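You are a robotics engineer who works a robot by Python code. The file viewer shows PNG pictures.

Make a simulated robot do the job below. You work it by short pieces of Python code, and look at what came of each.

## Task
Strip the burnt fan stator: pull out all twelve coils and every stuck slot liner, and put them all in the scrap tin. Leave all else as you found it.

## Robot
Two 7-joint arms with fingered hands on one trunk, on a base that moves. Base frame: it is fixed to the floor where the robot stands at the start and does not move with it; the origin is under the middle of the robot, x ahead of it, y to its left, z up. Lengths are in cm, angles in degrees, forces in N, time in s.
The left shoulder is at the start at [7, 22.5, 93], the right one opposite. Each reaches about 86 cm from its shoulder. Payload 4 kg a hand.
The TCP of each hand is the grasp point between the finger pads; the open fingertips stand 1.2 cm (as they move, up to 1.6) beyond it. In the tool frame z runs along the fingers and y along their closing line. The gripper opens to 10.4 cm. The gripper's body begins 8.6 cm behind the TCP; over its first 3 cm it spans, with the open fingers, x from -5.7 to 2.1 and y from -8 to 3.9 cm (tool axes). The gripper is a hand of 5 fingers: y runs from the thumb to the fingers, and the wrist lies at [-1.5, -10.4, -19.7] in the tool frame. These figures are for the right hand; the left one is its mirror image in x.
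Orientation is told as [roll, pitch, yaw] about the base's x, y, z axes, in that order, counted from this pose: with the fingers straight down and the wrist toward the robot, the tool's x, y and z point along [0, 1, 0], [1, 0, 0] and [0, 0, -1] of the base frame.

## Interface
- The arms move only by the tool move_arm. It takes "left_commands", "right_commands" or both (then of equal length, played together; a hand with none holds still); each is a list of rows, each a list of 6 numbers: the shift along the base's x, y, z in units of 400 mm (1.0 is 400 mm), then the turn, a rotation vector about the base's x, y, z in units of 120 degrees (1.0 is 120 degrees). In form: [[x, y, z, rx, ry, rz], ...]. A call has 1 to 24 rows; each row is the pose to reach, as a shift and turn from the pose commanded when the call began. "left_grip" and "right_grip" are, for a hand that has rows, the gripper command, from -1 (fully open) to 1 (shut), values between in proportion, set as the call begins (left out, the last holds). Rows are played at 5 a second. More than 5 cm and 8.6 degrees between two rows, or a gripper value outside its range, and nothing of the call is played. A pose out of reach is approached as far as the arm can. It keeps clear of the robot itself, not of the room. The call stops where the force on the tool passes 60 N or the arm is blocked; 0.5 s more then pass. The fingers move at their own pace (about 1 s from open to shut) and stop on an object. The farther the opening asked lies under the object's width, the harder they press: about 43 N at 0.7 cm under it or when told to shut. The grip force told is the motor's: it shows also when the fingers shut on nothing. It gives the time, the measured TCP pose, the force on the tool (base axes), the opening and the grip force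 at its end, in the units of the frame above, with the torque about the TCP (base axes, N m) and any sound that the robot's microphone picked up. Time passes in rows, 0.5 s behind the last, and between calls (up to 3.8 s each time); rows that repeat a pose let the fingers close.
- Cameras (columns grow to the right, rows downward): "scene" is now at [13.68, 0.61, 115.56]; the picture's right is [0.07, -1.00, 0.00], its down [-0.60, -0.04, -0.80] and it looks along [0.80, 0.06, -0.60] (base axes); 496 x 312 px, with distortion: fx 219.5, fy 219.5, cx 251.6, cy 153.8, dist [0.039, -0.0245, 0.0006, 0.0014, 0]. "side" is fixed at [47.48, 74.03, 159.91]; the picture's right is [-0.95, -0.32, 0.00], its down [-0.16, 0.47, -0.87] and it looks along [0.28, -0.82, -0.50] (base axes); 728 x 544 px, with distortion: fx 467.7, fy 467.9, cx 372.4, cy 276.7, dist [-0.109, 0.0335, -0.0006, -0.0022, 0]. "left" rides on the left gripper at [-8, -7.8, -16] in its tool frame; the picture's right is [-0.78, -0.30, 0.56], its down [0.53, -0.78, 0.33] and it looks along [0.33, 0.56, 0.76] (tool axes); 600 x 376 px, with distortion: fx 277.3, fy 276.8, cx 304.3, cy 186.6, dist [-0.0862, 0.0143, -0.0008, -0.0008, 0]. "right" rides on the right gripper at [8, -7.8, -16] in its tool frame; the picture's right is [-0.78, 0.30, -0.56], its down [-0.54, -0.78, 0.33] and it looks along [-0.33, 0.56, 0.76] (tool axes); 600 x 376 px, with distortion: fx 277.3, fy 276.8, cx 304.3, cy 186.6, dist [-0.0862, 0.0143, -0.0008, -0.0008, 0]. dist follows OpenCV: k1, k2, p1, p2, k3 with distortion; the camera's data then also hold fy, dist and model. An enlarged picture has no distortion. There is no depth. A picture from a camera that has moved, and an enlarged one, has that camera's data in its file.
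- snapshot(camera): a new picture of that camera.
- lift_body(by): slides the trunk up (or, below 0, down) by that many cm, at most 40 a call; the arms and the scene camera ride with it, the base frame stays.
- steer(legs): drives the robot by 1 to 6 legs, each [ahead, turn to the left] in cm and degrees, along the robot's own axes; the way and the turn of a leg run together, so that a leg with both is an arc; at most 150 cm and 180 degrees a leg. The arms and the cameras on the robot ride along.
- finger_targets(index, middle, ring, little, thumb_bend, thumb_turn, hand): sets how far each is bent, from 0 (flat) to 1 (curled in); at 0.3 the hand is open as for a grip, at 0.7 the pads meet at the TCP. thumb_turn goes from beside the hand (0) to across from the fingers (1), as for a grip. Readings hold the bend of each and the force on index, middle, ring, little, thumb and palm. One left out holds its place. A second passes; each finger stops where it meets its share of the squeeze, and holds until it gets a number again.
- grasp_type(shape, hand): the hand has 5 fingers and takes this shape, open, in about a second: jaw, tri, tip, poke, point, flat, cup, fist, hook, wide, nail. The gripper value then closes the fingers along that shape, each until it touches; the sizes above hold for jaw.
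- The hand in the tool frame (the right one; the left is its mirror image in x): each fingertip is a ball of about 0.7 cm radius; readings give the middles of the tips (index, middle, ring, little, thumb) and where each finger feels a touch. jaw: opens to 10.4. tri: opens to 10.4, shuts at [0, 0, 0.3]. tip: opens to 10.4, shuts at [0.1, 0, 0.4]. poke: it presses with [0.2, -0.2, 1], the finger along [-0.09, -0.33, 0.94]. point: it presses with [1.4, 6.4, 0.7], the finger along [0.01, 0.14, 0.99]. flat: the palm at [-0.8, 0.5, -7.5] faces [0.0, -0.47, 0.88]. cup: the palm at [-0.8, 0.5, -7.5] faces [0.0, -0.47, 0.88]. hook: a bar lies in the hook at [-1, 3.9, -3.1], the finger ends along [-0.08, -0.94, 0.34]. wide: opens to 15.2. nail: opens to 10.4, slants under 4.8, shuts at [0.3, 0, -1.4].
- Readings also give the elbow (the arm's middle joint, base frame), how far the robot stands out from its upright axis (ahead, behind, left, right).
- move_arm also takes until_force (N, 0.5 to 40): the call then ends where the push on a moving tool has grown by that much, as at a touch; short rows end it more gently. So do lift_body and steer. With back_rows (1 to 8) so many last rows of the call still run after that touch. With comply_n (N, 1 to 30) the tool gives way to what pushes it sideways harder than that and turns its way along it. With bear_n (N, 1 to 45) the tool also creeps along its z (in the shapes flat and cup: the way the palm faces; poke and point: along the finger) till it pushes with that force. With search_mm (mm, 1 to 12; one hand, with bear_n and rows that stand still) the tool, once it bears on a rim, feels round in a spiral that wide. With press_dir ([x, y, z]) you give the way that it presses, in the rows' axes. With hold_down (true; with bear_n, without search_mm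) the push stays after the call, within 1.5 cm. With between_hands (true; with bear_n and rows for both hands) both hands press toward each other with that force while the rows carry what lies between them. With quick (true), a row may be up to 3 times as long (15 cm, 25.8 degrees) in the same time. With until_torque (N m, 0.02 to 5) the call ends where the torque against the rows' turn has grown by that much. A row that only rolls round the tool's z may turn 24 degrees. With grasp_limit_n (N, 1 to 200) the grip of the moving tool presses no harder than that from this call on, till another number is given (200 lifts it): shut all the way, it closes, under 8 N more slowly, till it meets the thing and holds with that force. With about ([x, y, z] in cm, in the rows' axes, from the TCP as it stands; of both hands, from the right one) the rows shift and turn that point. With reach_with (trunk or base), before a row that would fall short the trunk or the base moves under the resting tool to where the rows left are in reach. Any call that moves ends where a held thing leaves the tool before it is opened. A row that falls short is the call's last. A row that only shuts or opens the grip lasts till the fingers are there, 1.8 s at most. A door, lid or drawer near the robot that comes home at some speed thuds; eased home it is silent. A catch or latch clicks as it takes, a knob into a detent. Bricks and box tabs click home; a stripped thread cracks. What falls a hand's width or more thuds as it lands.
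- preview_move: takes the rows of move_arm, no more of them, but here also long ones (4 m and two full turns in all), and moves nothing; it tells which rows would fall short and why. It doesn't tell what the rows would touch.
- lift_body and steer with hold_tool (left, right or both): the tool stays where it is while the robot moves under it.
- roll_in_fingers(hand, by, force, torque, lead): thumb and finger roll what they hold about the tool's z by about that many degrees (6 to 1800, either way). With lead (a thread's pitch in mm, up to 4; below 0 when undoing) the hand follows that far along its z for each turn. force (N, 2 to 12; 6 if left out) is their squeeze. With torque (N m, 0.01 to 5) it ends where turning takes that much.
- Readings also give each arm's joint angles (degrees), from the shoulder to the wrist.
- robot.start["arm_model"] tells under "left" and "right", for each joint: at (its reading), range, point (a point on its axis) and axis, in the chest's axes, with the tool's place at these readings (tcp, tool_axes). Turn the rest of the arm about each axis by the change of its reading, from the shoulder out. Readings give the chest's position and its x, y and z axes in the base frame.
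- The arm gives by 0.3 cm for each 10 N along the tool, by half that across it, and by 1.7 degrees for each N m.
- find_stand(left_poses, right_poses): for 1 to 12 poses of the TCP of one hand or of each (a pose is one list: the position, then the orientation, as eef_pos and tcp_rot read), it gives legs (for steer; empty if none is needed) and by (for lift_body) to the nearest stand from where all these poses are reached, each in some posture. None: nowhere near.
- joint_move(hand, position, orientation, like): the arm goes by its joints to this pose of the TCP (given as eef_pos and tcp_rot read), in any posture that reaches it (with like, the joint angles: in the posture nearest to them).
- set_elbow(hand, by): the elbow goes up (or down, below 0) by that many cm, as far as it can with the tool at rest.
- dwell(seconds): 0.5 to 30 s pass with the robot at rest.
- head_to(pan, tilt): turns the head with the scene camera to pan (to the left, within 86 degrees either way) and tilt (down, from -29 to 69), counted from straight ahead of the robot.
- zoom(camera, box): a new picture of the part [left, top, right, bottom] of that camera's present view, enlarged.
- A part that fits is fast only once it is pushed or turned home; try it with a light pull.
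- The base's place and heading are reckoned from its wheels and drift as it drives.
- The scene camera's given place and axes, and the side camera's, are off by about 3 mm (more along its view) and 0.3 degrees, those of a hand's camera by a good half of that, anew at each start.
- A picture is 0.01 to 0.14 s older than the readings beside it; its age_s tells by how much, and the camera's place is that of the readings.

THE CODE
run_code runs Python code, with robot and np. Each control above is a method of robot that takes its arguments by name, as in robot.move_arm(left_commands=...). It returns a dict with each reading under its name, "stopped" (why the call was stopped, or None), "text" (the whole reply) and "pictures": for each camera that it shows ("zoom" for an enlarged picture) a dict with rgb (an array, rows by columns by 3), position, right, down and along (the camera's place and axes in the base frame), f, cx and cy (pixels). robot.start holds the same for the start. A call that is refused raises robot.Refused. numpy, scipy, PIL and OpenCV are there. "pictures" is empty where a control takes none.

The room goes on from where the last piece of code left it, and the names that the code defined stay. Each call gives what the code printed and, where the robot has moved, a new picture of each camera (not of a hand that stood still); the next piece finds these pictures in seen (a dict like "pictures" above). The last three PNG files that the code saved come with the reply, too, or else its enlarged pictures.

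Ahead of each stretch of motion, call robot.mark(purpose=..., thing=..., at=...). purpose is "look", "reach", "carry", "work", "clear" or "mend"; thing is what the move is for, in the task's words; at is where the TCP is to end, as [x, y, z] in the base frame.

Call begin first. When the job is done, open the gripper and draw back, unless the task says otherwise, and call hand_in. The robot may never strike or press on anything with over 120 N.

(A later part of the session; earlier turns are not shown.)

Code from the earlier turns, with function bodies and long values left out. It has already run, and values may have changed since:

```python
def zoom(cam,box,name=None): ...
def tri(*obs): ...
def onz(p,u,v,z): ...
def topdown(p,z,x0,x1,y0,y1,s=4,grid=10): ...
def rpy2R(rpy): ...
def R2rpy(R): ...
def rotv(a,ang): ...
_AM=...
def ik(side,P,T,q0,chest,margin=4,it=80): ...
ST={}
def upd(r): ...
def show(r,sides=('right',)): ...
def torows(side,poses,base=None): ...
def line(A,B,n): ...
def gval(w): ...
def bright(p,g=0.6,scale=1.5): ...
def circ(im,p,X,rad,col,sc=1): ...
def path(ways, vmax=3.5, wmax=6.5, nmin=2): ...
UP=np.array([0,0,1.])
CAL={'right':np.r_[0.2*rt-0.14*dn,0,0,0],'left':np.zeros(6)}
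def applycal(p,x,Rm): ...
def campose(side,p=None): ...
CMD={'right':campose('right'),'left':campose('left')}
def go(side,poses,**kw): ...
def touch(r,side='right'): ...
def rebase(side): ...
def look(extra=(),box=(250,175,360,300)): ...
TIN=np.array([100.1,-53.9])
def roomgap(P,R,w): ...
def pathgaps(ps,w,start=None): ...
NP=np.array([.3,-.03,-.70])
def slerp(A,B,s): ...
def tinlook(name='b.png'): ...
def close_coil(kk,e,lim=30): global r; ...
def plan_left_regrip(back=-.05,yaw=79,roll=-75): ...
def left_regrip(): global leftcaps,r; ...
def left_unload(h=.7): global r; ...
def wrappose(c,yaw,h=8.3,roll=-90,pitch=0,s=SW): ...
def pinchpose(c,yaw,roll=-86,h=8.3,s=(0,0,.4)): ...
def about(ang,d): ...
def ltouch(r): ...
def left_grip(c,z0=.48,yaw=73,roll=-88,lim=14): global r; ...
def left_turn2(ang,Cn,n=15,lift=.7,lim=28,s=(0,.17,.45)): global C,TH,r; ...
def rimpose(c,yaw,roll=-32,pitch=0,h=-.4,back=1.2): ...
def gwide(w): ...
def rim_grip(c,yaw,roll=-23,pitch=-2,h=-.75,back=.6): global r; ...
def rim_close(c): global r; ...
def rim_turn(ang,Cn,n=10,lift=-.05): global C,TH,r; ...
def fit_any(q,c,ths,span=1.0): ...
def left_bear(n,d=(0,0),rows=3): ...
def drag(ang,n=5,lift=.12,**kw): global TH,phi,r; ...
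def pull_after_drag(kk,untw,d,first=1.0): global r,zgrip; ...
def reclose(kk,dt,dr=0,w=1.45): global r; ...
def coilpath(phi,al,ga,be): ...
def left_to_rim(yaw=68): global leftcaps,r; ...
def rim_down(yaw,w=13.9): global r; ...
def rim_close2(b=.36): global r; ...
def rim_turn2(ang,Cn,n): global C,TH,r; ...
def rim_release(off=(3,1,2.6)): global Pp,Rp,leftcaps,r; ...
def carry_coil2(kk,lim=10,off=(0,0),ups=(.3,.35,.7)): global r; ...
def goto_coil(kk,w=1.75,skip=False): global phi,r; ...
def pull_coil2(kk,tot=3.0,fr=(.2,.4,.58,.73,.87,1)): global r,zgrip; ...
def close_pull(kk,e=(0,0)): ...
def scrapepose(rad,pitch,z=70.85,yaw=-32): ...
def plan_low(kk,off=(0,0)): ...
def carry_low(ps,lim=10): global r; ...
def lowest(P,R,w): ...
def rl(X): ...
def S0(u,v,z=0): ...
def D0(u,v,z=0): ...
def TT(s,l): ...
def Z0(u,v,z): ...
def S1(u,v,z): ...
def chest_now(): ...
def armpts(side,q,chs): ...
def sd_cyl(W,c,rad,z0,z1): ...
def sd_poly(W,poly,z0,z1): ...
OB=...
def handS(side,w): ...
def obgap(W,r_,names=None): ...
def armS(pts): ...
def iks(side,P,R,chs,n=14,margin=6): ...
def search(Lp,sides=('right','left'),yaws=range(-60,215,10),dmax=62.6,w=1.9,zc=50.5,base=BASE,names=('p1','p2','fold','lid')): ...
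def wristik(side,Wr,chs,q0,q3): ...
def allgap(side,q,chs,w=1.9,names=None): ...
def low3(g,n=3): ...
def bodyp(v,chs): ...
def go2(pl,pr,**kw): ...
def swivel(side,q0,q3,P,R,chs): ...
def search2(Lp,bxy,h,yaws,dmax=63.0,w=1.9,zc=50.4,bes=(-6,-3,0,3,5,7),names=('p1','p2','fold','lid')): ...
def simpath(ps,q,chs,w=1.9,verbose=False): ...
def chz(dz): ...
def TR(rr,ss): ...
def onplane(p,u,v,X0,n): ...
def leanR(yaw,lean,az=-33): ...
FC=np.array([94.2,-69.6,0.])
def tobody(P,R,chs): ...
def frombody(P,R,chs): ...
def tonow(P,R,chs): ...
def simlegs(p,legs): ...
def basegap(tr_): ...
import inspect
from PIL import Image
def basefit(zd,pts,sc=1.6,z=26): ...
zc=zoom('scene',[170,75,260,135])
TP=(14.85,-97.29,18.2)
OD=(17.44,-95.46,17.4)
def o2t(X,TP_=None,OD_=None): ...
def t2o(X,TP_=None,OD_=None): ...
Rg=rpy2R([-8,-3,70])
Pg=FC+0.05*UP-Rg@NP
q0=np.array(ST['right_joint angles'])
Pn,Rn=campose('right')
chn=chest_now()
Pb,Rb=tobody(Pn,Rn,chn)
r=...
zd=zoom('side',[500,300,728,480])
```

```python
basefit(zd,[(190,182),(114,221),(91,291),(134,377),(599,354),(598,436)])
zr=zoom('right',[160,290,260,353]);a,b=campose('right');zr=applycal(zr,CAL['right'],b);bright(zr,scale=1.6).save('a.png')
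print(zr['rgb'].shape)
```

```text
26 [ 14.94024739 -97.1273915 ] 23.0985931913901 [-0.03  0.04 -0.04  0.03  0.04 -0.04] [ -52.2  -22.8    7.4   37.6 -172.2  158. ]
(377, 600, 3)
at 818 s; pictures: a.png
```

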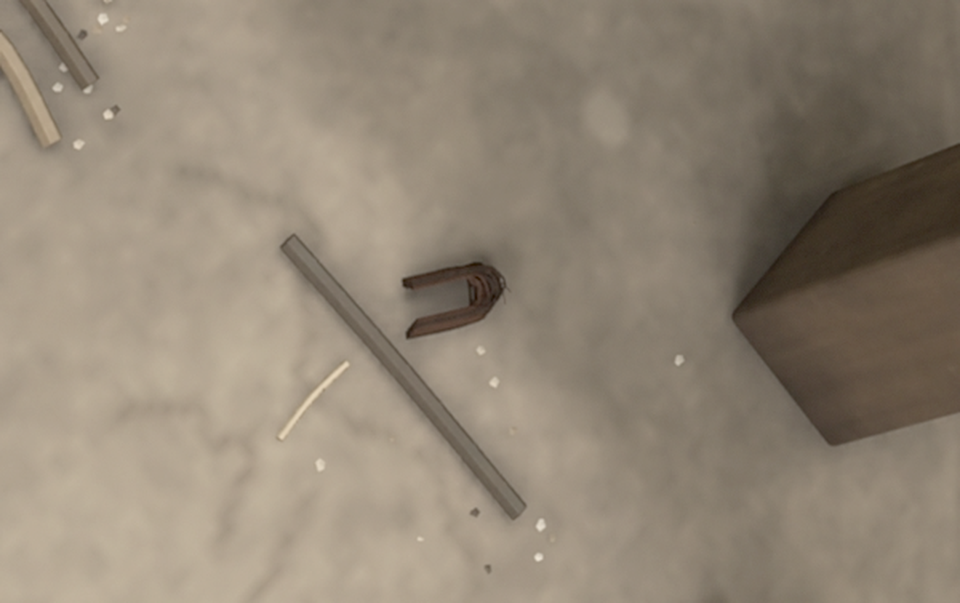

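```python
TP=(14.94,-97.13,97.6); OD=(17.68,-95.24,95.0)
for nm,u,v,z in [('arch',502,285,.5),('legL',404,283,.2),('legR',408,334,.2),('mid',455,297,.4),('leg1',733,317,0),('leg2',833,445,0),('stick1',288,242,.2),('stick2',518,513,.2)]:
    X=onz(zr,u/1.6,v/1.6,z);print(nm,X.round(1),o2t(X).round(1))
print(t2o(FC))
qL=np.array(ST['left_joint angles']);qR=np.array(ST['right_joint angles'])
for side,q in (('left',qL),('right',qR)):
    o={}
    for dz in np.linspace(0,40,9):
        g=allgap(side,q,(np.array([TP[0],TP[1],90.6-dz]),TP[2]))
        for k,v in g.items(): o[k]=min(o.get(k,99),v)
    print(side,{k:v for k,v in o.items() if v<20})
el=o2t(ST['left_elbow']);print('left elbow true',el, OB['stool'](np.array([el-40*UP])))
rebase('right');P0,R0=CMD['right']
Rz=rotv([0,0,1],np.radians(OD[2]-TP[2]))
Rg=Rz@rpy2R([-8,-3,70]);Pg=t2o(FC)+0.05*UP-Rg@NP
ps=[(P0*(1-s)+(Pg+40*UP)*s,slerp(R0,Rg,s)) for s in np.linspace(0,1,13)[1:]]
print(robot.preview_move(right_commands=torows('right',ps,CMD['right']))['text'])
```

```text
arch [ 99.3 -71.4   0.5] [ 95.4 -69.6   0.5]
legL [ 96.6 -69.7   0.2] [ 92.6 -68.1   0.2]
legR [ 96.1 -71.2   0.2] [ 92.2 -69.5   0.2]
mid [ 97.8 -70.9   0.4] [ 93.9 -69.2   0.4]
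leg1 [106.6 -76.5   0. ] [102.9 -74.3   0. ]
leg2 [108.1 -82.    0. ] [104.7 -79.8   0. ]
stick1 [ 93.8 -66.9   0.2] [ 89.7 -65.3   0.2]
stick2 [ 97.2 -77.6   0.2] [ 93.6 -75.9   0.2]
[ 98.10725042 -71.33381065   0.        ]
left {'stool': 5.0}
right {'table': 15.8, 'stool': 16.2}
left elbow true [ -7.32966927 -65.23738752  74.        ] [12.34074545]
every row is in reach
right fingertips at the last pose, as now bent (base frame): [[98.6, -69.9, 40.9], [98.4, -72.3, 44.3], [99.6, -73.2, 45.4], [100.5, -73.7, 46.1], [97.3, -73.0, 40.9]]
at 818 s; pictures: scene, side
```

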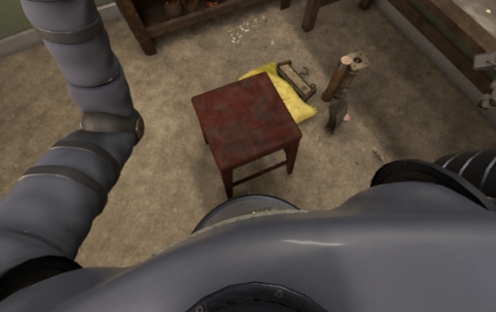

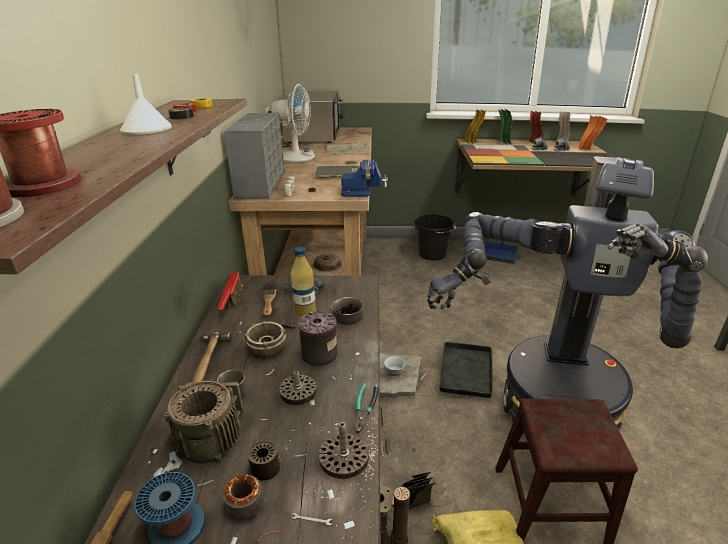

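```python
robot.mark(purpose='reach',thing='coil',at=[73.9,-64.5,28])
r=upd(robot.lift_body(by=-40)); show(r,('left','right')); print(r['trunk travel left (down, up)'],r['robot x, y, heading'],r['chest position'],r['left_elbow'],r['right_elbow'])
rebase('right');rebase('left')
p=robot.snapshot(camera='right')['pictures']['right']
Image.fromarray(p['rgb']).resize((1200,752)).save('a.png')
```

```text
t 823.7 stopped None
  left [25.29, -53.47, 64.58] [42.0, -59.6, -29.9] F [-0.2, 0.0, -0.1] w 0.0 gf 0.0 ff [0.0, 0.0, 0.0, 0.0, 0.0, 0.1]
  right [74.0, -64.59, 27.94] [-3.8, -14.2, 41.6] F [0.4, -0.2, -0.5] w 1.86 gf 0.1 ff [0.0, 0.0, 0.1, 0.0, 0.0, 0.0]
[-0.1, 93.9] [17.68, -95.24, 95.0] [17.64, -95.39, 50.88] [-3.01, -62.03, 34.07] [65.63, -105.38, 44.72]
at 824 s; pictures: scene, right, left, side, a.png
```

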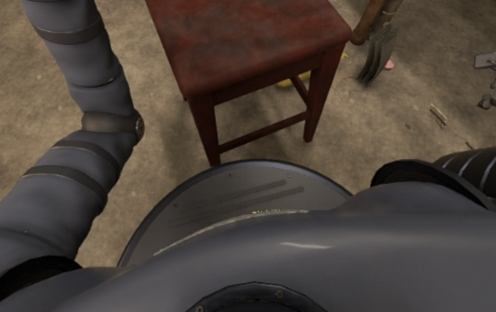

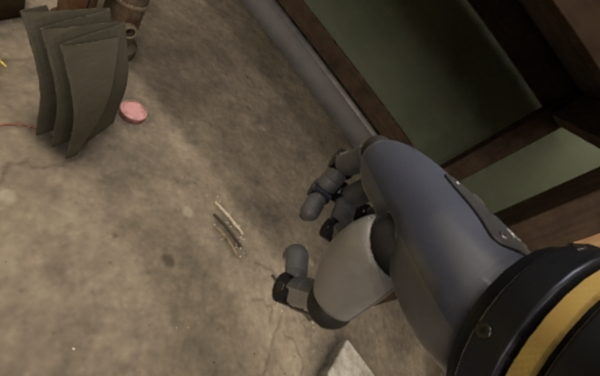

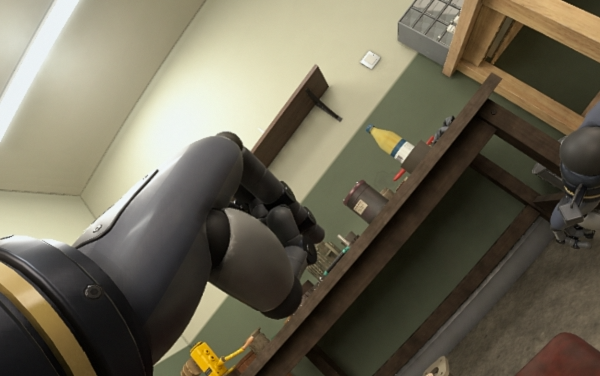

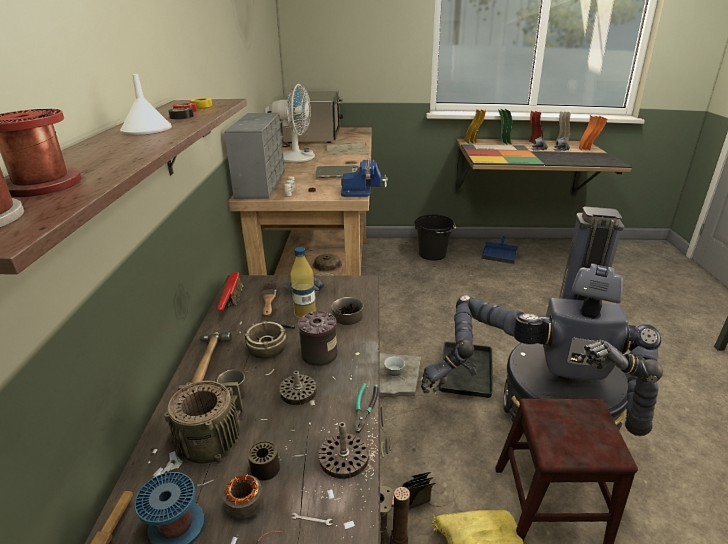

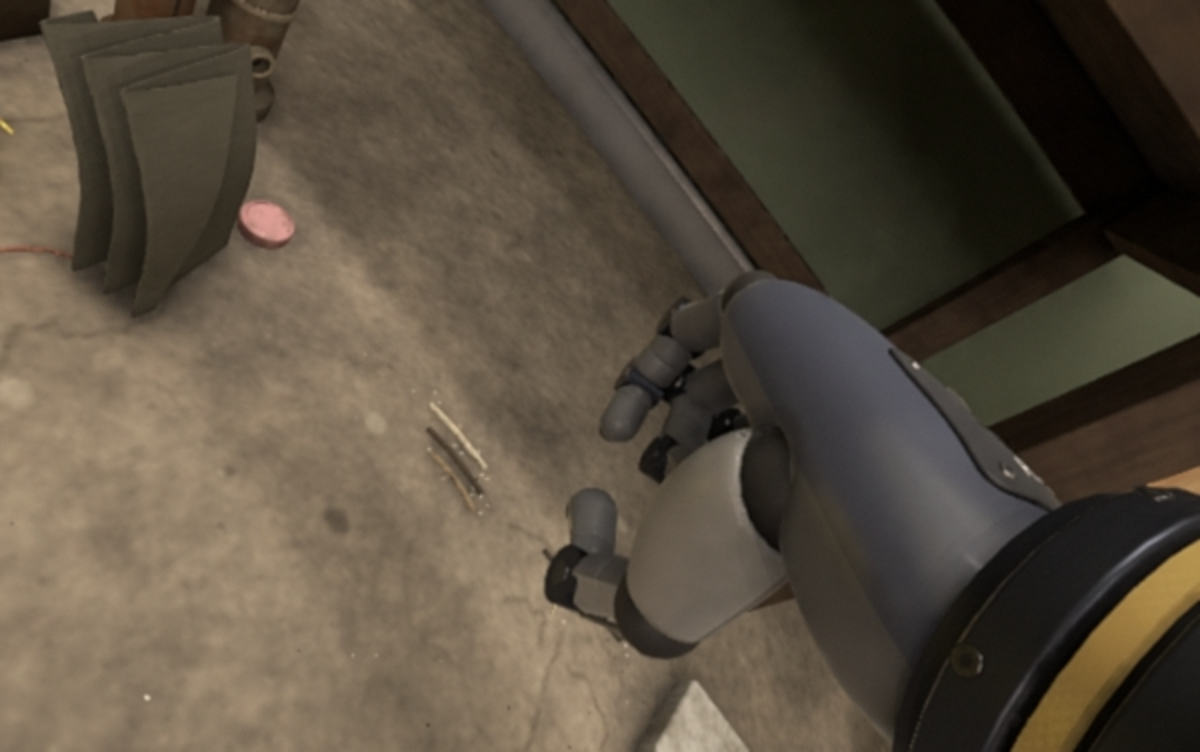

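```python
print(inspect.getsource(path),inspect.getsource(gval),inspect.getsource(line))
P0,R0=CMD['right']
FCo=np.array([98.0,-71.1,0]);Rg=rpy2R([-8,-3,69])
Ph=FCo+4*UP-Rg@NP
ss=np.array([.04,.12,.22,.33,.44,.55,.66,.76,.85,.92,.97,1.])
ps=[]
for s in ss:
    P=P0*(1-s)+Ph*s; P[2]+=3.5*np.sin(np.pi*s); ps.append((P,slerp(R0,Rg,s)))
pv=robot.preview_move(right_commands=torows('right',ps,CMD['right']));print(pv['text'])
Rz=rotv([0,0,1],np.radians(TP[2]-OD[2]))
q,o=simpath([(o2t(p),Rz@t) for p,t in ps],np.array(ST['right_joint angles']),(np.array([TP[0],TP[1],50.9]),TP[2]),w=3);print(q.round(0),{k:v for k,v in o.items() if v<15})
```

```text
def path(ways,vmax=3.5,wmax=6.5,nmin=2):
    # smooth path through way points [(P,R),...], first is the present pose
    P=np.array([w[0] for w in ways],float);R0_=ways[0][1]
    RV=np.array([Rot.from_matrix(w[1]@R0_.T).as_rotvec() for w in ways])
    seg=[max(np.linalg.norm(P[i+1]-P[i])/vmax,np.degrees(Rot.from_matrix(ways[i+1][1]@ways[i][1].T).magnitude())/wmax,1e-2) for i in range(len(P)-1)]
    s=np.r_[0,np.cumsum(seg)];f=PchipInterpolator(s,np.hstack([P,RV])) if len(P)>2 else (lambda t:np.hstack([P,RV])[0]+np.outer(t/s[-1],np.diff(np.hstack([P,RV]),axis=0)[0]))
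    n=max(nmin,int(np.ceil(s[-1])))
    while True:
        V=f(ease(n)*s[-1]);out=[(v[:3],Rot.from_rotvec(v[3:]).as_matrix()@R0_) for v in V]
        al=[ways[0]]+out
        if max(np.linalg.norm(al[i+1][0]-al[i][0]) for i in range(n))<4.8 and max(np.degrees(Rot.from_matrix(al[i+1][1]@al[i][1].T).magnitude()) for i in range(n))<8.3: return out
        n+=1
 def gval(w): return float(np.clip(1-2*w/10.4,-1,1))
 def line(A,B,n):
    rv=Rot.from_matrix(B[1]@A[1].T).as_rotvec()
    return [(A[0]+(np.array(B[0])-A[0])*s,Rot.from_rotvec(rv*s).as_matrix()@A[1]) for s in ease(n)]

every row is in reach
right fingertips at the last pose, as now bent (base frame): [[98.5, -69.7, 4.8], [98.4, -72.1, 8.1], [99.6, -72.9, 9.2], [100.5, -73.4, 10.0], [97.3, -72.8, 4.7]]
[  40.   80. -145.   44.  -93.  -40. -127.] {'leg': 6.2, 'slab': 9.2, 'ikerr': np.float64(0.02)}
at 824 s; pictures: scene, side
```

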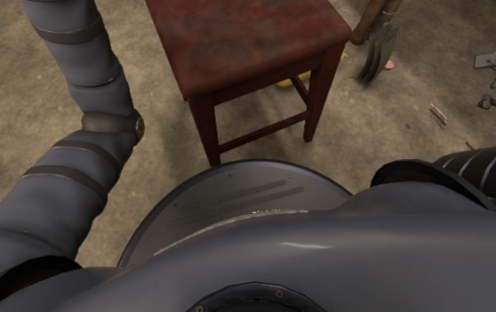

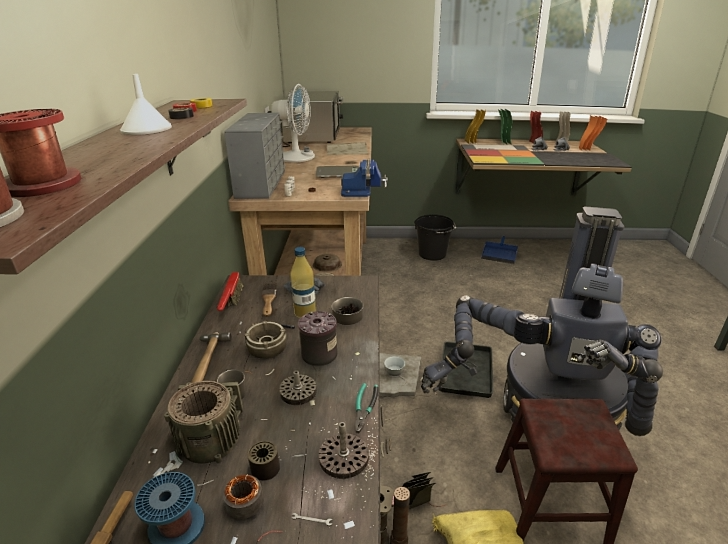

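```python
robot.mark(purpose='reach',thing='coil',at=list(Ph))
r=go('right',ps,grip=gval(3.0));show(r);print(r['right_joint angles'],r['right_fingertips'],r['chest position'])
a,b=campose('right');zh=applycal(zoom('right',[240,200,360,330]),CAL['right'],b)
im=np.array(bright(zh,scale=1.6));
for t,rad in zip(np.array(ST['right_fingertips'])[[0,4]],(.68,.77)): circ(im,zh,a+b@t,rad,(0,255,0),1.6)
circ(im,zh,FCo,.04,(255,0,0),1.6)
Image.fromarray(im).save('a.png');print(im.shape)
```

```text
t 826.6 stopped None
  right [98.3, -71.44, 3.37] [-7.7, -3.1, 69.0] F [0.7, 0.2, 0.4] w 3.02 gf 0.0 ff [0.0, 0.1, 0.0, 0.1, 0.0, 0.0]
[40.2, 81.3, -144.0, 44.2, -94.4, -40.1, -126.7] [[0.17, 2.27, -1.35], [-0.89, -0.38, -4.76], [-2.54, -0.71, -5.57], [-3.65, -0.81, -6.17], [0.26, -2.25, -1.52]] [17.64, -95.28, 50.61]
(603, 960, 3)
at 827 s; pictures: scene, right, side, a.png
```

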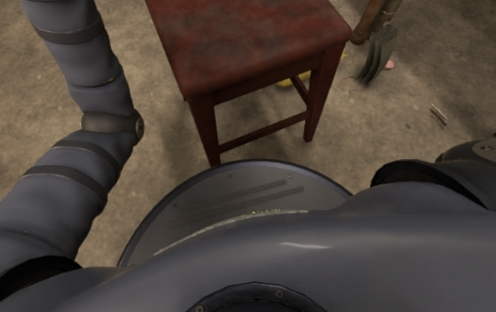

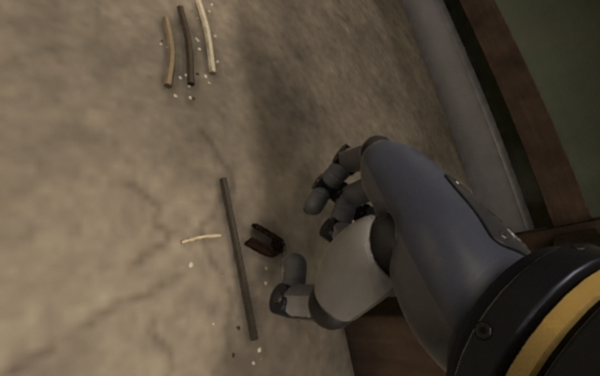

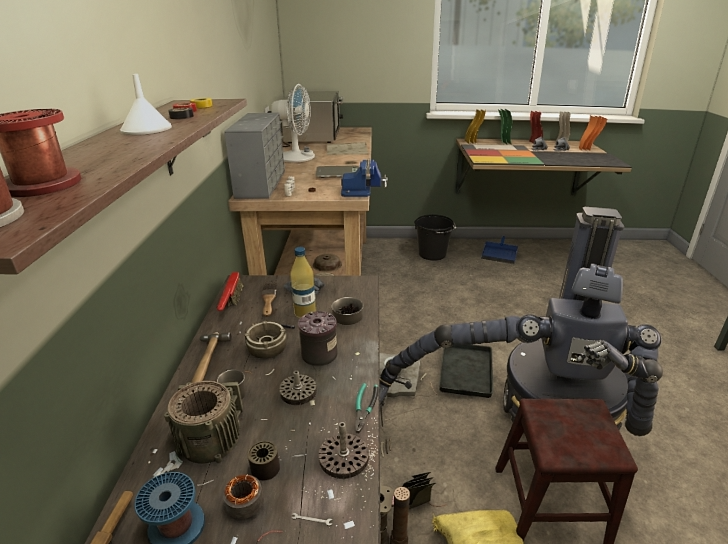

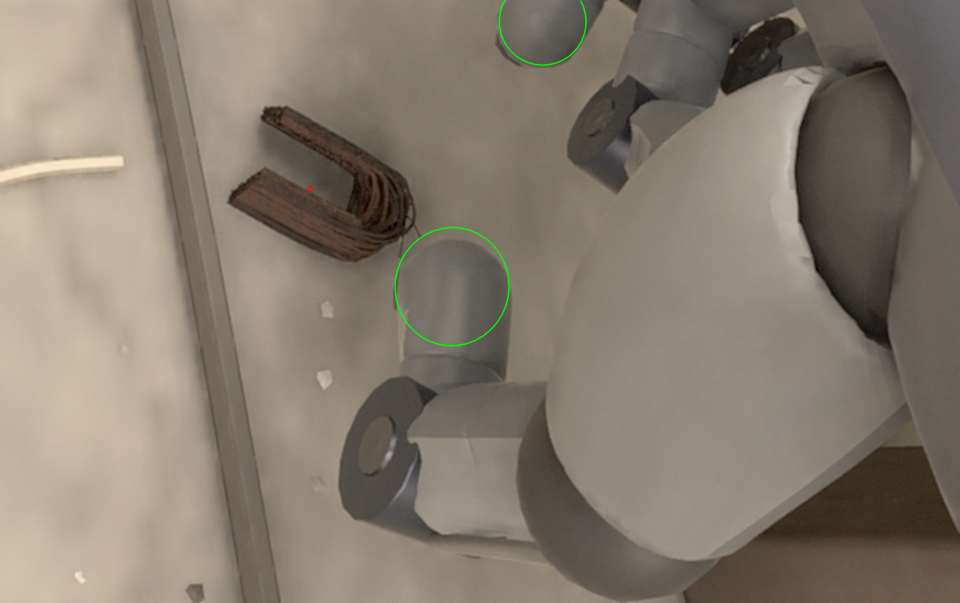

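```python
zh2=applycal(zoom('right',[240,215,295,262]),CAL['right'],b);bright(zh2,scale=1.6).save('a.png')
for nm,u,v,z in [('nearlow end',229,202,0),('nearlow arch',355,262,0),('neartop end',265,170,.9),('neartop arch',355,215,.9),('fartop end',280,107,.9),('fartop arch',372,158,.9),('farlow end in',263,120,0),('arch',412,208,.6)]:
    print(nm,onz(zh,u/1.6,v/1.6,z).round(2))
print(tri((zh,229/1.6,202/1.6),(zr,407/1.6,337/1.6)),tri((zh,412/1.6,208/1.6),(zr,502/1.6,285/1.6)),tri((zh,327/1.6,310/1.6),(zr,480/1.6,350/1.6)),tri((zh,324/1.6,379/1.6),(zr,494/1.6,382/1.6)))
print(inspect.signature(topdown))
```

```text
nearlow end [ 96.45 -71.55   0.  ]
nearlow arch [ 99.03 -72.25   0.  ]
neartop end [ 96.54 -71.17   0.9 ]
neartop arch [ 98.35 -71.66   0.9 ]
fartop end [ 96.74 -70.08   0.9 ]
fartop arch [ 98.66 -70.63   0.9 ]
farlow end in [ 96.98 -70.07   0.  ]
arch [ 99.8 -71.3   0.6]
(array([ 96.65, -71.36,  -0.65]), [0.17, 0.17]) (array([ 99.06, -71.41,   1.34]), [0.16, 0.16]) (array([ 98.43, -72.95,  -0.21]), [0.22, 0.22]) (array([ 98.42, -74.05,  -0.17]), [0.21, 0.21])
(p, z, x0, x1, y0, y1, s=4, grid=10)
at 827 s; pictures: a.png
```

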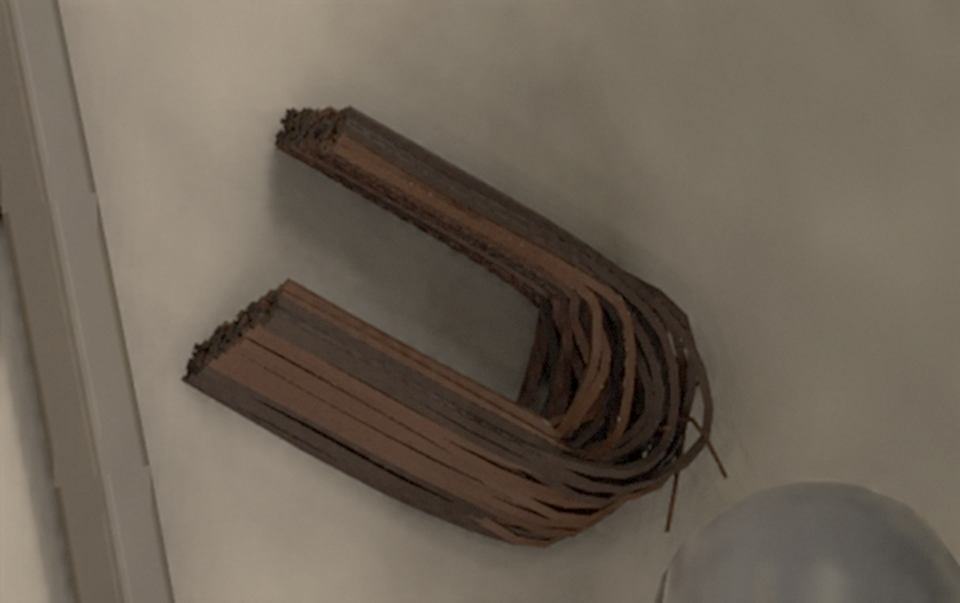

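```python
FCo=np.array([98.5,-71.14,0]);Rg=rpy2R([-8,-3,74.5])
A=CMD['right']
P1=FCo+1.6*UP-Rg@NP;P2=FCo+0.3*UP-Rg@NP
ps=path([A,(P1,Rg),(P2,Rg)],vmax=1.0,wmax=3)
print(len(ps),robot.preview_move(right_commands=torows('right',ps,CMD['right']))['text'])
robot.mark(purpose='reach',thing='coil',at=list(P2))
r=go('right',ps,until_force=4);show(r)
a,b=campose('right');print((a+np.array(r['right_fingertips'])[[0,4]]@b.T).round(2),(a+b@NP).round(2))
look([FCo],box=(255,185,350,285))
```

```text
4 every row is in reach
right fingertips at the last pose, as now bent (base frame): [[99.1, -69.2, 1.1], [98.9, -72.0, 4.4], [100.2, -72.8, 5.5], [101.2, -73.2, 6.3], [97.9, -73.5, 1.0]]
t 828.7 stopped None
  right [98.67, -71.51, -0.37] [-7.9, -3.0, 74.7] F [0.2, -0.1, -0.1] w 3.02 gf 0.1 ff [0.0, 0.1, 0.0, 0.0, 0.4, 0.0]
[[ 98.88 -69.04   1.01]
 [ 97.58 -73.37   0.93]] [ 98.25 -71.21   0.23]
at 829 s; pictures: scene, right, side, a.png
```

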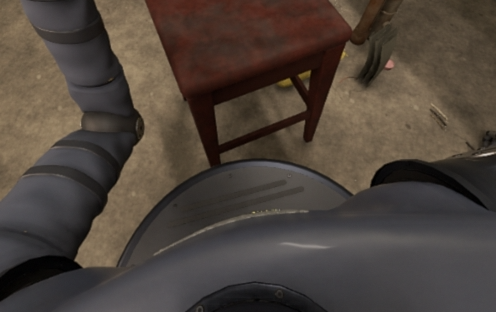

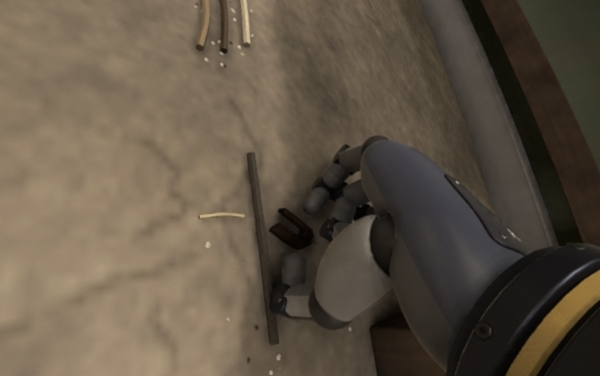

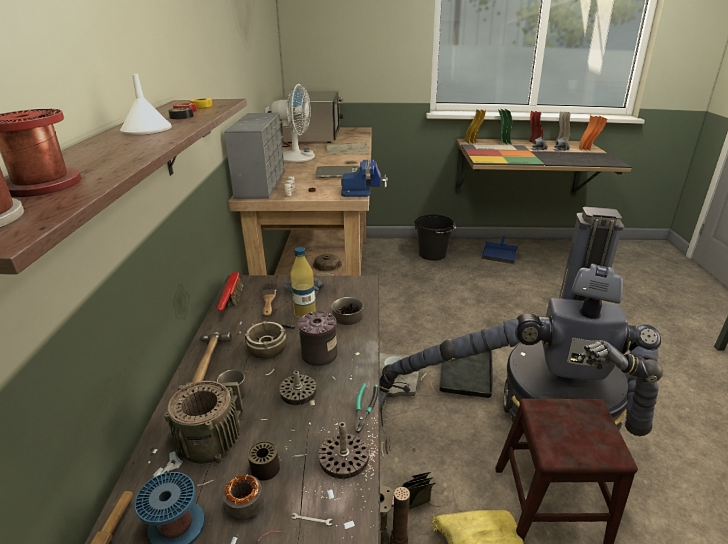

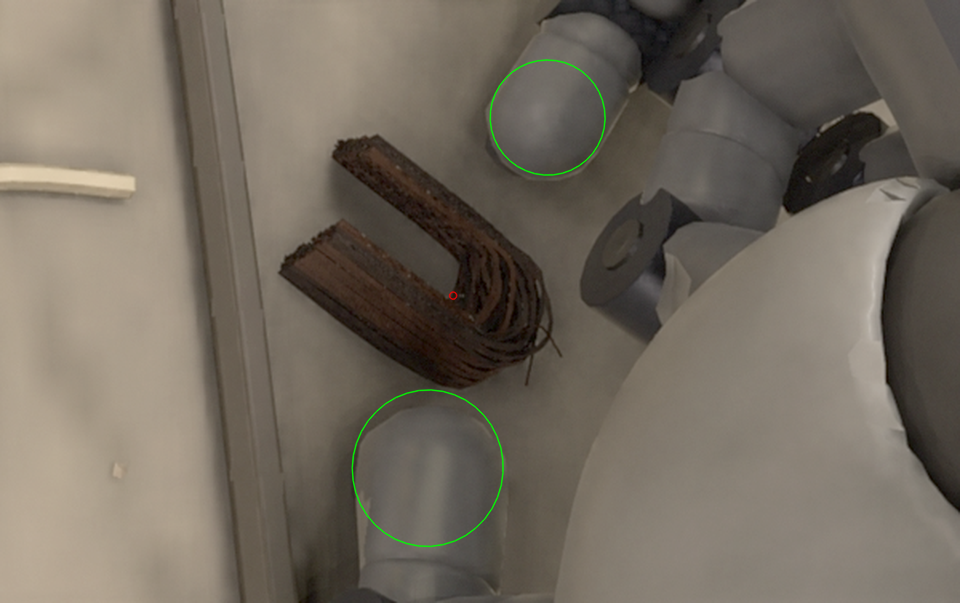

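```python
robot.mark(purpose='work',thing='coil',at=list(P2))
A=rebase('right')
sh=np.array([.16,.02,0])
r=go('right',[(A[0]+sh*.6,A[1]),(A[0]+sh,A[1]),(A[0]+sh,A[1])],bear_n=3,press_dir=[0,0,-1]);show(r)
A=CMD['right']
r=go('right',[A]*6,grip=1,grasp_limit_n=5,bear_n=3,press_dir=[0,0,-1]);show(r);print(touch(r),r['right_fingertips'][::4])
a,b=campose('right');print((a+np.array(r['right_fingertips'])[[0,4]]@b.T).round(2))
look([FCo],box=(255,185,350,285))
```

```text
t 829.6 stopped None
  right [98.8, -71.38, -0.47] [-8.0, -2.9, 74.8] F [0.4, 0.1, 2.7] w 2.98 gf 0.0 ff [0.0, 0.0, 0.0, 0.0, 2.1, 0.0]
t 831.9 stopped None
  right [98.94, -71.39, -0.54] [-8.0, -3.1, 74.6] F [0.2, -1.1, 2.8] w 1.14 gf 4.7 ff [6.6, 0.0, 0.0, 0.1, 7.5, 0.0]
['left_mean force: [0.02, -0.12, -0.21]', 'right_mean force: [-0.03, -0.93, 2.66]', 'right_touch: [[0.26, 0.82, -0.78], -, -, -, [0.19, -1.04, -0.76]]'] [[0.33, 1.23, -1.32], [0.18, -1.62, -1.35]]
[[ 98.56 -70.03   0.68]
 [ 97.95 -72.82   0.58]]
at 832 s; pictures: scene, right, side, a.png
```

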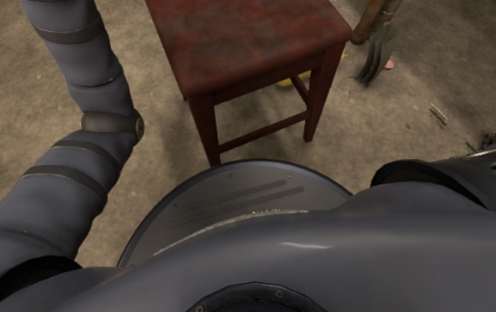

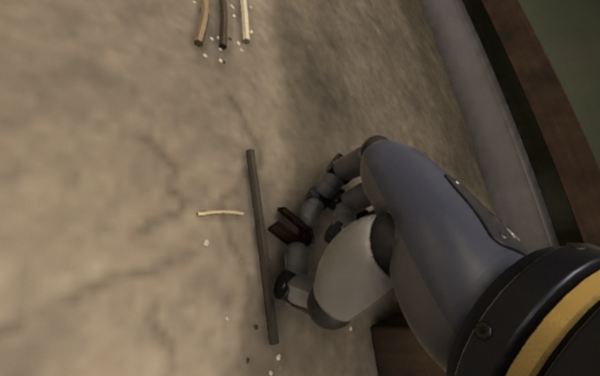

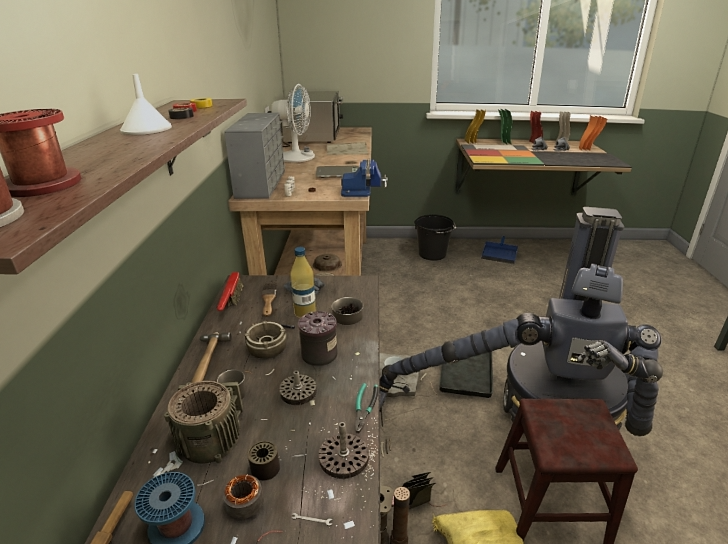

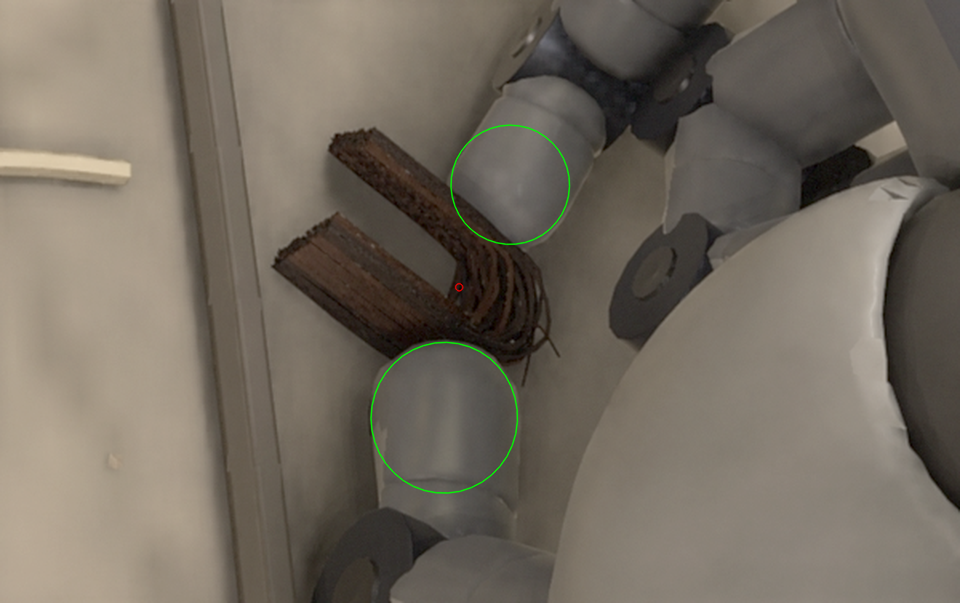

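```python
A=rebase('right')
ps=[(A[0]+z*UP,A[1]) for z in (.15,.4,.8,1.4,2.1,2.7,3.0)]
robot.mark(purpose='carry',thing='coil',at=list(ps[-1][0]))
r=go('right',ps);show(r);print(touch(r),r['right_fingertips'][::4])
look([FCo],box=(255,185,350,285))
```

```text
t 833.8 stopped None
  right [98.92, -71.39, 2.48] [-8.0, -3.1, 74.6] F [1.2, -0.1, 0.5] w 1.1 gf 4.9 ff [5.5, 0.0, 0.0, 0.1, 5.3, 0.0]
['right_touch: [[0.33, 0.89, -0.7], -, -, -, [0.26, -1.1, -0.74]]'] [[0.3, 1.22, -1.27], [0.29, -1.57, -1.37]]
at 834 s; pictures: scene, right, side, a.png
```

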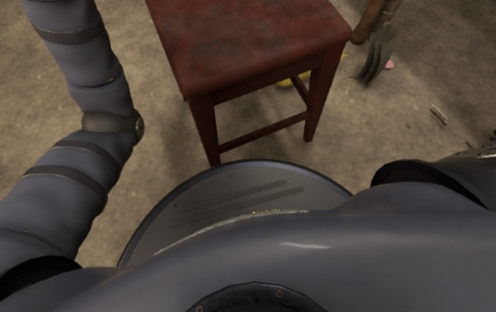

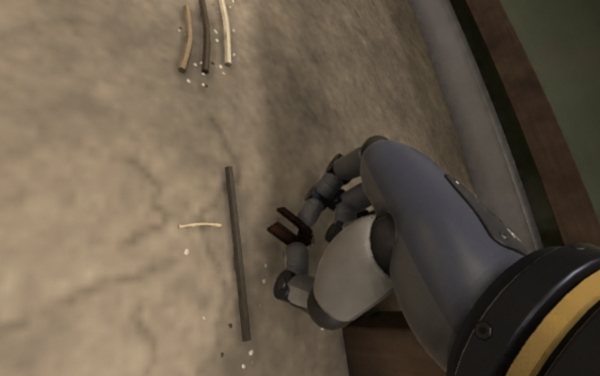

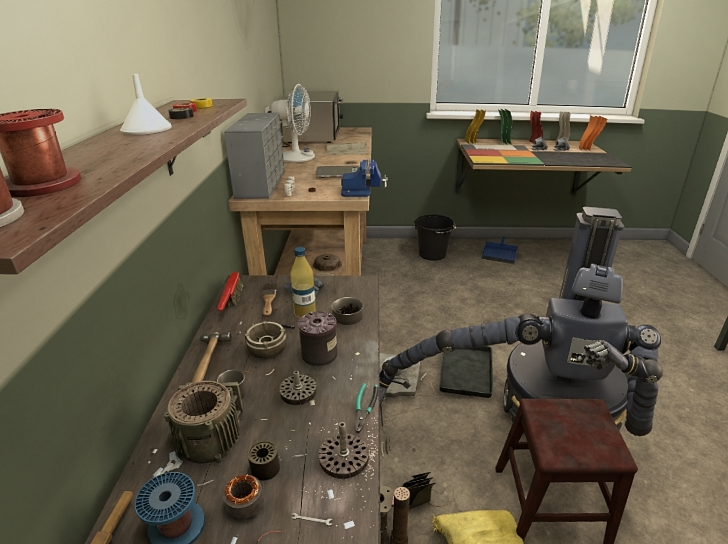

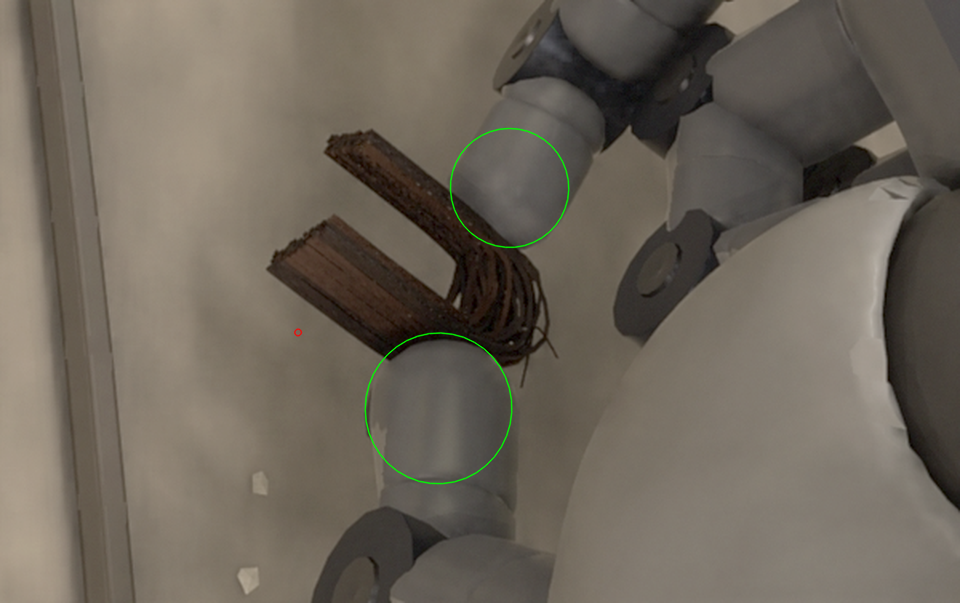

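```python
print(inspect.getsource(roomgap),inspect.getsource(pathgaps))
TINo=t2o([TIN[0],TIN[1],0]);print(TINo)
A=CMD['right']
Rm=rpy2R([-5,-12,52]);Pm=np.array([83,-61,38.])
ps=path([A,(np.array([93.5,-68,14.]),slerp(A[1],Rm,.3)),(Pm,Rm)],vmax=4.2,wmax=6)
Rd=rpy2R([-5,-14,42]);Pd=TINo+70.9*UP-Rd@NP
Rz=rotv([0,0,1],np.radians(TP[2]-OD[2]))
q,o=simpath([(o2t(p),Rz@t) for p,t in ps],np.array(ST['right_joint angles']),(np.array([TP[0],TP[1],50.7]),TP[2]),w=1.2);print(len(ps),q.round(0),{k:v for k,v in o.items() if v<15})
o={}
for dz in np.linspace(0,38,11):
    g=allgap('right',q,(np.array([TP[0],TP[1],50.7+dz]),TP[2]))
    for k,v in g.items(): o[k]=min(o.get(k,99),v)
print('lift',{k:v for k,v in o.items() if v<15})
LB=38
ps2=path([(Pm+LB*UP,Rm),(Pd+np.array([-5,-1.2,3.2]),slerp(Rm,Rd,.8)),(Pd,Rd)],vmax=4,wmax=6)
q2,o=simpath([(o2t(p),Rz@t) for p,t in ps2],q,(np.array([TP[0],TP[1],50.7+LB]),TP[2]),w=2.5);print(len(ps2),q2.round(0),{k:v for k,v in o.items() if v<15})
print(robot.preview_move(right_commands=torows('right',ps+[(p-LB*UP,t) for p,t in ps2],A))['text'])
```

```text
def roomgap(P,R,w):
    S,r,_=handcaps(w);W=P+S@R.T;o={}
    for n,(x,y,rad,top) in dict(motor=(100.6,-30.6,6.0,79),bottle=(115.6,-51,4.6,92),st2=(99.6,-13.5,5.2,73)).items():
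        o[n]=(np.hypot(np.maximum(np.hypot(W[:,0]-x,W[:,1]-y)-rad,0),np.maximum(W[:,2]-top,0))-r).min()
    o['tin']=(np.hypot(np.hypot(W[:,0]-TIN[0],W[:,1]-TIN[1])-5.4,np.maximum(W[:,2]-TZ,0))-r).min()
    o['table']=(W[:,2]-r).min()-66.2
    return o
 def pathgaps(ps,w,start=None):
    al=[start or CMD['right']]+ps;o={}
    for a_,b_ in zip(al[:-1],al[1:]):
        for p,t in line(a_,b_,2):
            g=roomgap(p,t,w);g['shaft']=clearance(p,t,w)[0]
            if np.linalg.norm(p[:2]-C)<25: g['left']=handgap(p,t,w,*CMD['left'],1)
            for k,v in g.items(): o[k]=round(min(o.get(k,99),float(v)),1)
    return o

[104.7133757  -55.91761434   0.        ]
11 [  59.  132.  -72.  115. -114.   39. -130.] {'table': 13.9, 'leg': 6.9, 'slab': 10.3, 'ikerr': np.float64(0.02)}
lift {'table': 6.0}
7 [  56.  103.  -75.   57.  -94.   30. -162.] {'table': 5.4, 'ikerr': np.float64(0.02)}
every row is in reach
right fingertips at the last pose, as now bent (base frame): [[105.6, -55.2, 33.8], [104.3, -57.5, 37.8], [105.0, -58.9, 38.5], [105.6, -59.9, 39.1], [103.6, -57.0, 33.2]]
at 834 s; pictures: scene, side
```

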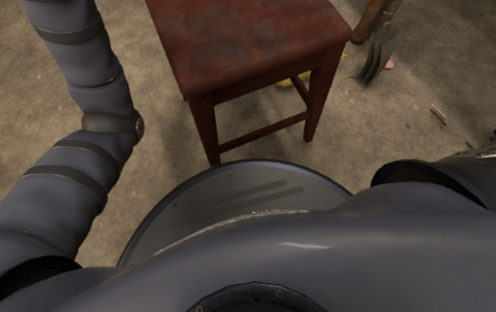

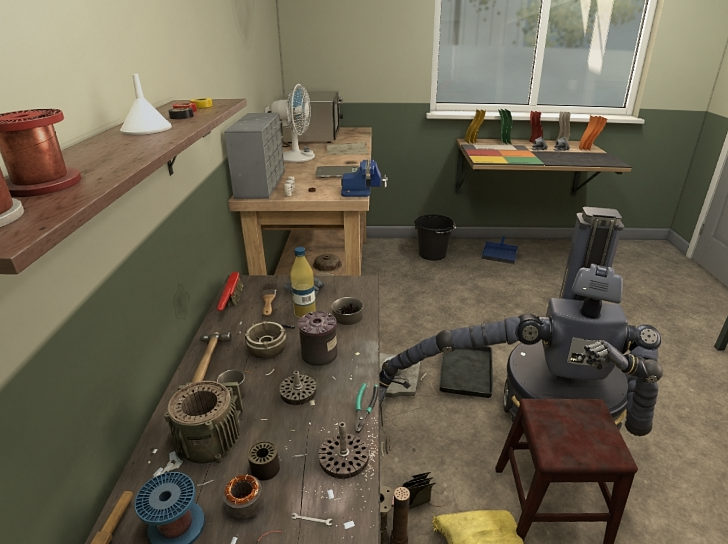

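```python
o={}
for p,t in ps2:
    for k,v in roomgap(o2t(p),Rz@t,2.5).items(): o[k]=round(min(o.get(k,99),float(v)),1)
print(o)
robot.mark(purpose='carry',thing='coil',at=list(Pm))
r=go('right',ps);show(r);print(touch(r),r['right_fingertips'][::4],r['chest position'],r['right_joint angles'])
look([],box=(255,185,350,285))
```

```text
{'motor': 13.1, 'bottle': 7.2, 'st2': 31.1, 'tin': 0.9, 'table': 4.2}
t 836.9 stopped None
  right [82.91, -61.06, 38.02] [-5.1, -11.9, 51.8] F [-0.6, 0.2, 0.2] w 1.12 gf 4.7 ff [5.1, 0.1, 0.0, 0.0, 5.0, 0.0]
['right_touch: [[0.3, 0.64, -0.63], -, -, -, [0.21, -0.95, -0.76]]'] [[0.3, 1.22, -1.27], [0.29, -1.57, -1.37]] [17.69, -95.42, 50.44] [56.8, 132.7, -71.1, 115.3, -113.5, 38.3, -129.6]
at 837 s; pictures: scene, right, side, a.png
```

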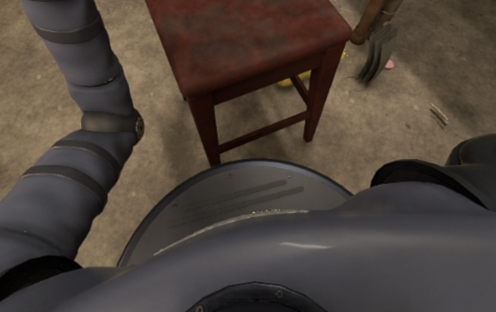

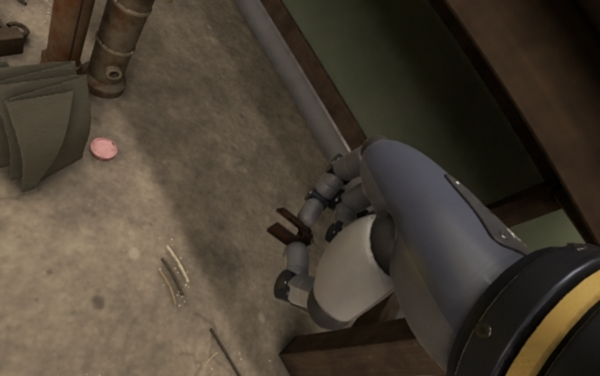

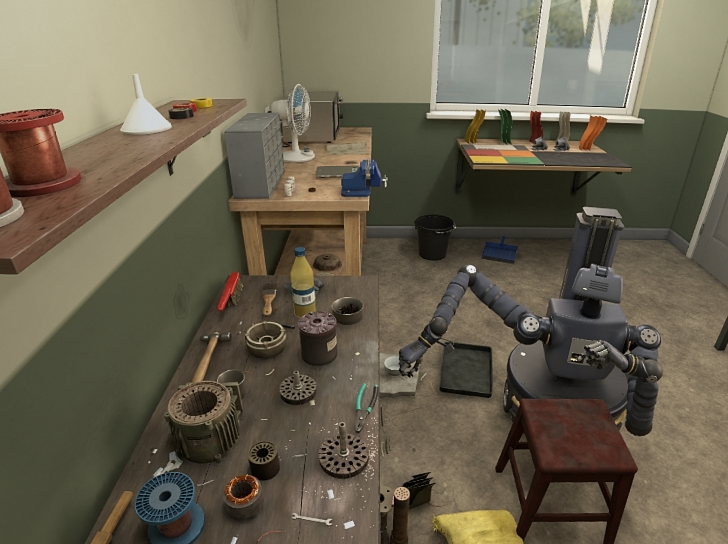

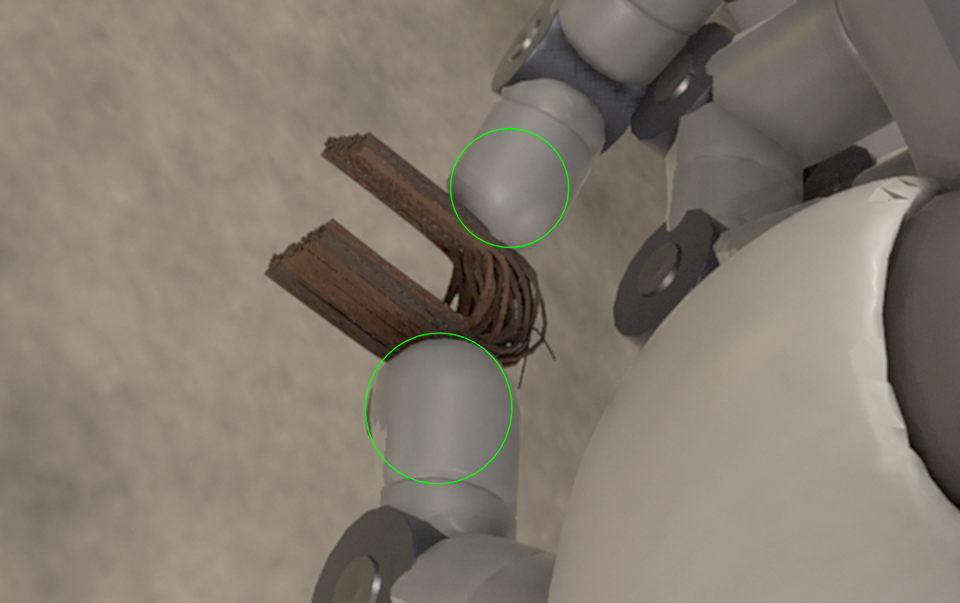

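```python
robot.mark(purpose='carry',thing='coil',at=list(Pd))
r=upd(robot.lift_body(by=LB));show(r);print(touch(r))
if r['stopped'] is None and min(r['right_finger forces'][::4])>1:
    A=rebase('right');print(A[0])
    ps2=path([A,(Pd+np.array([-5,-1.2,3.2]),slerp(Rm,Rd,.8)),(Pd+.3*UP,Rd)],vmax=4,wmax=6)
    r=go('right',ps2);show(r);print(touch(r))
tinlook('a.png')
bright(zoom('side',[316,270,380,326]),scale=1.3).save('b.png')
```

```text
t 842.1 stopped None
  right [82.94, -61.12, 75.96] [-5.1, -11.9, 51.8] F [0.1, -0.4, 0.1] w 1.11 gf 5.2 ff [5.1, 0.0, 0.0, 0.0, 5.0, 0.0]
['right_touch: [[0.3, 0.67, -0.68], -, -, -, [0.21, -1.03, -0.74]]']
[ 82.85129039 -61.01379484  75.82117007]
t 844.1 stopped None
  right [105.1, -56.37, 70.54] [-4.9, -14.3, 41.9] F [-0.3, 0.0, -0.2] w 1.12 gf 4.5 ff [6.4, 0.1, 0.1, 0.0, 6.5, 0.1]
['right_touch: [[0.29, 0.69, -0.83], -, -, -, [0.24, -0.98, -0.76]]']
at 844 s; pictures: scene, right, left, side, a.png, b.png
```

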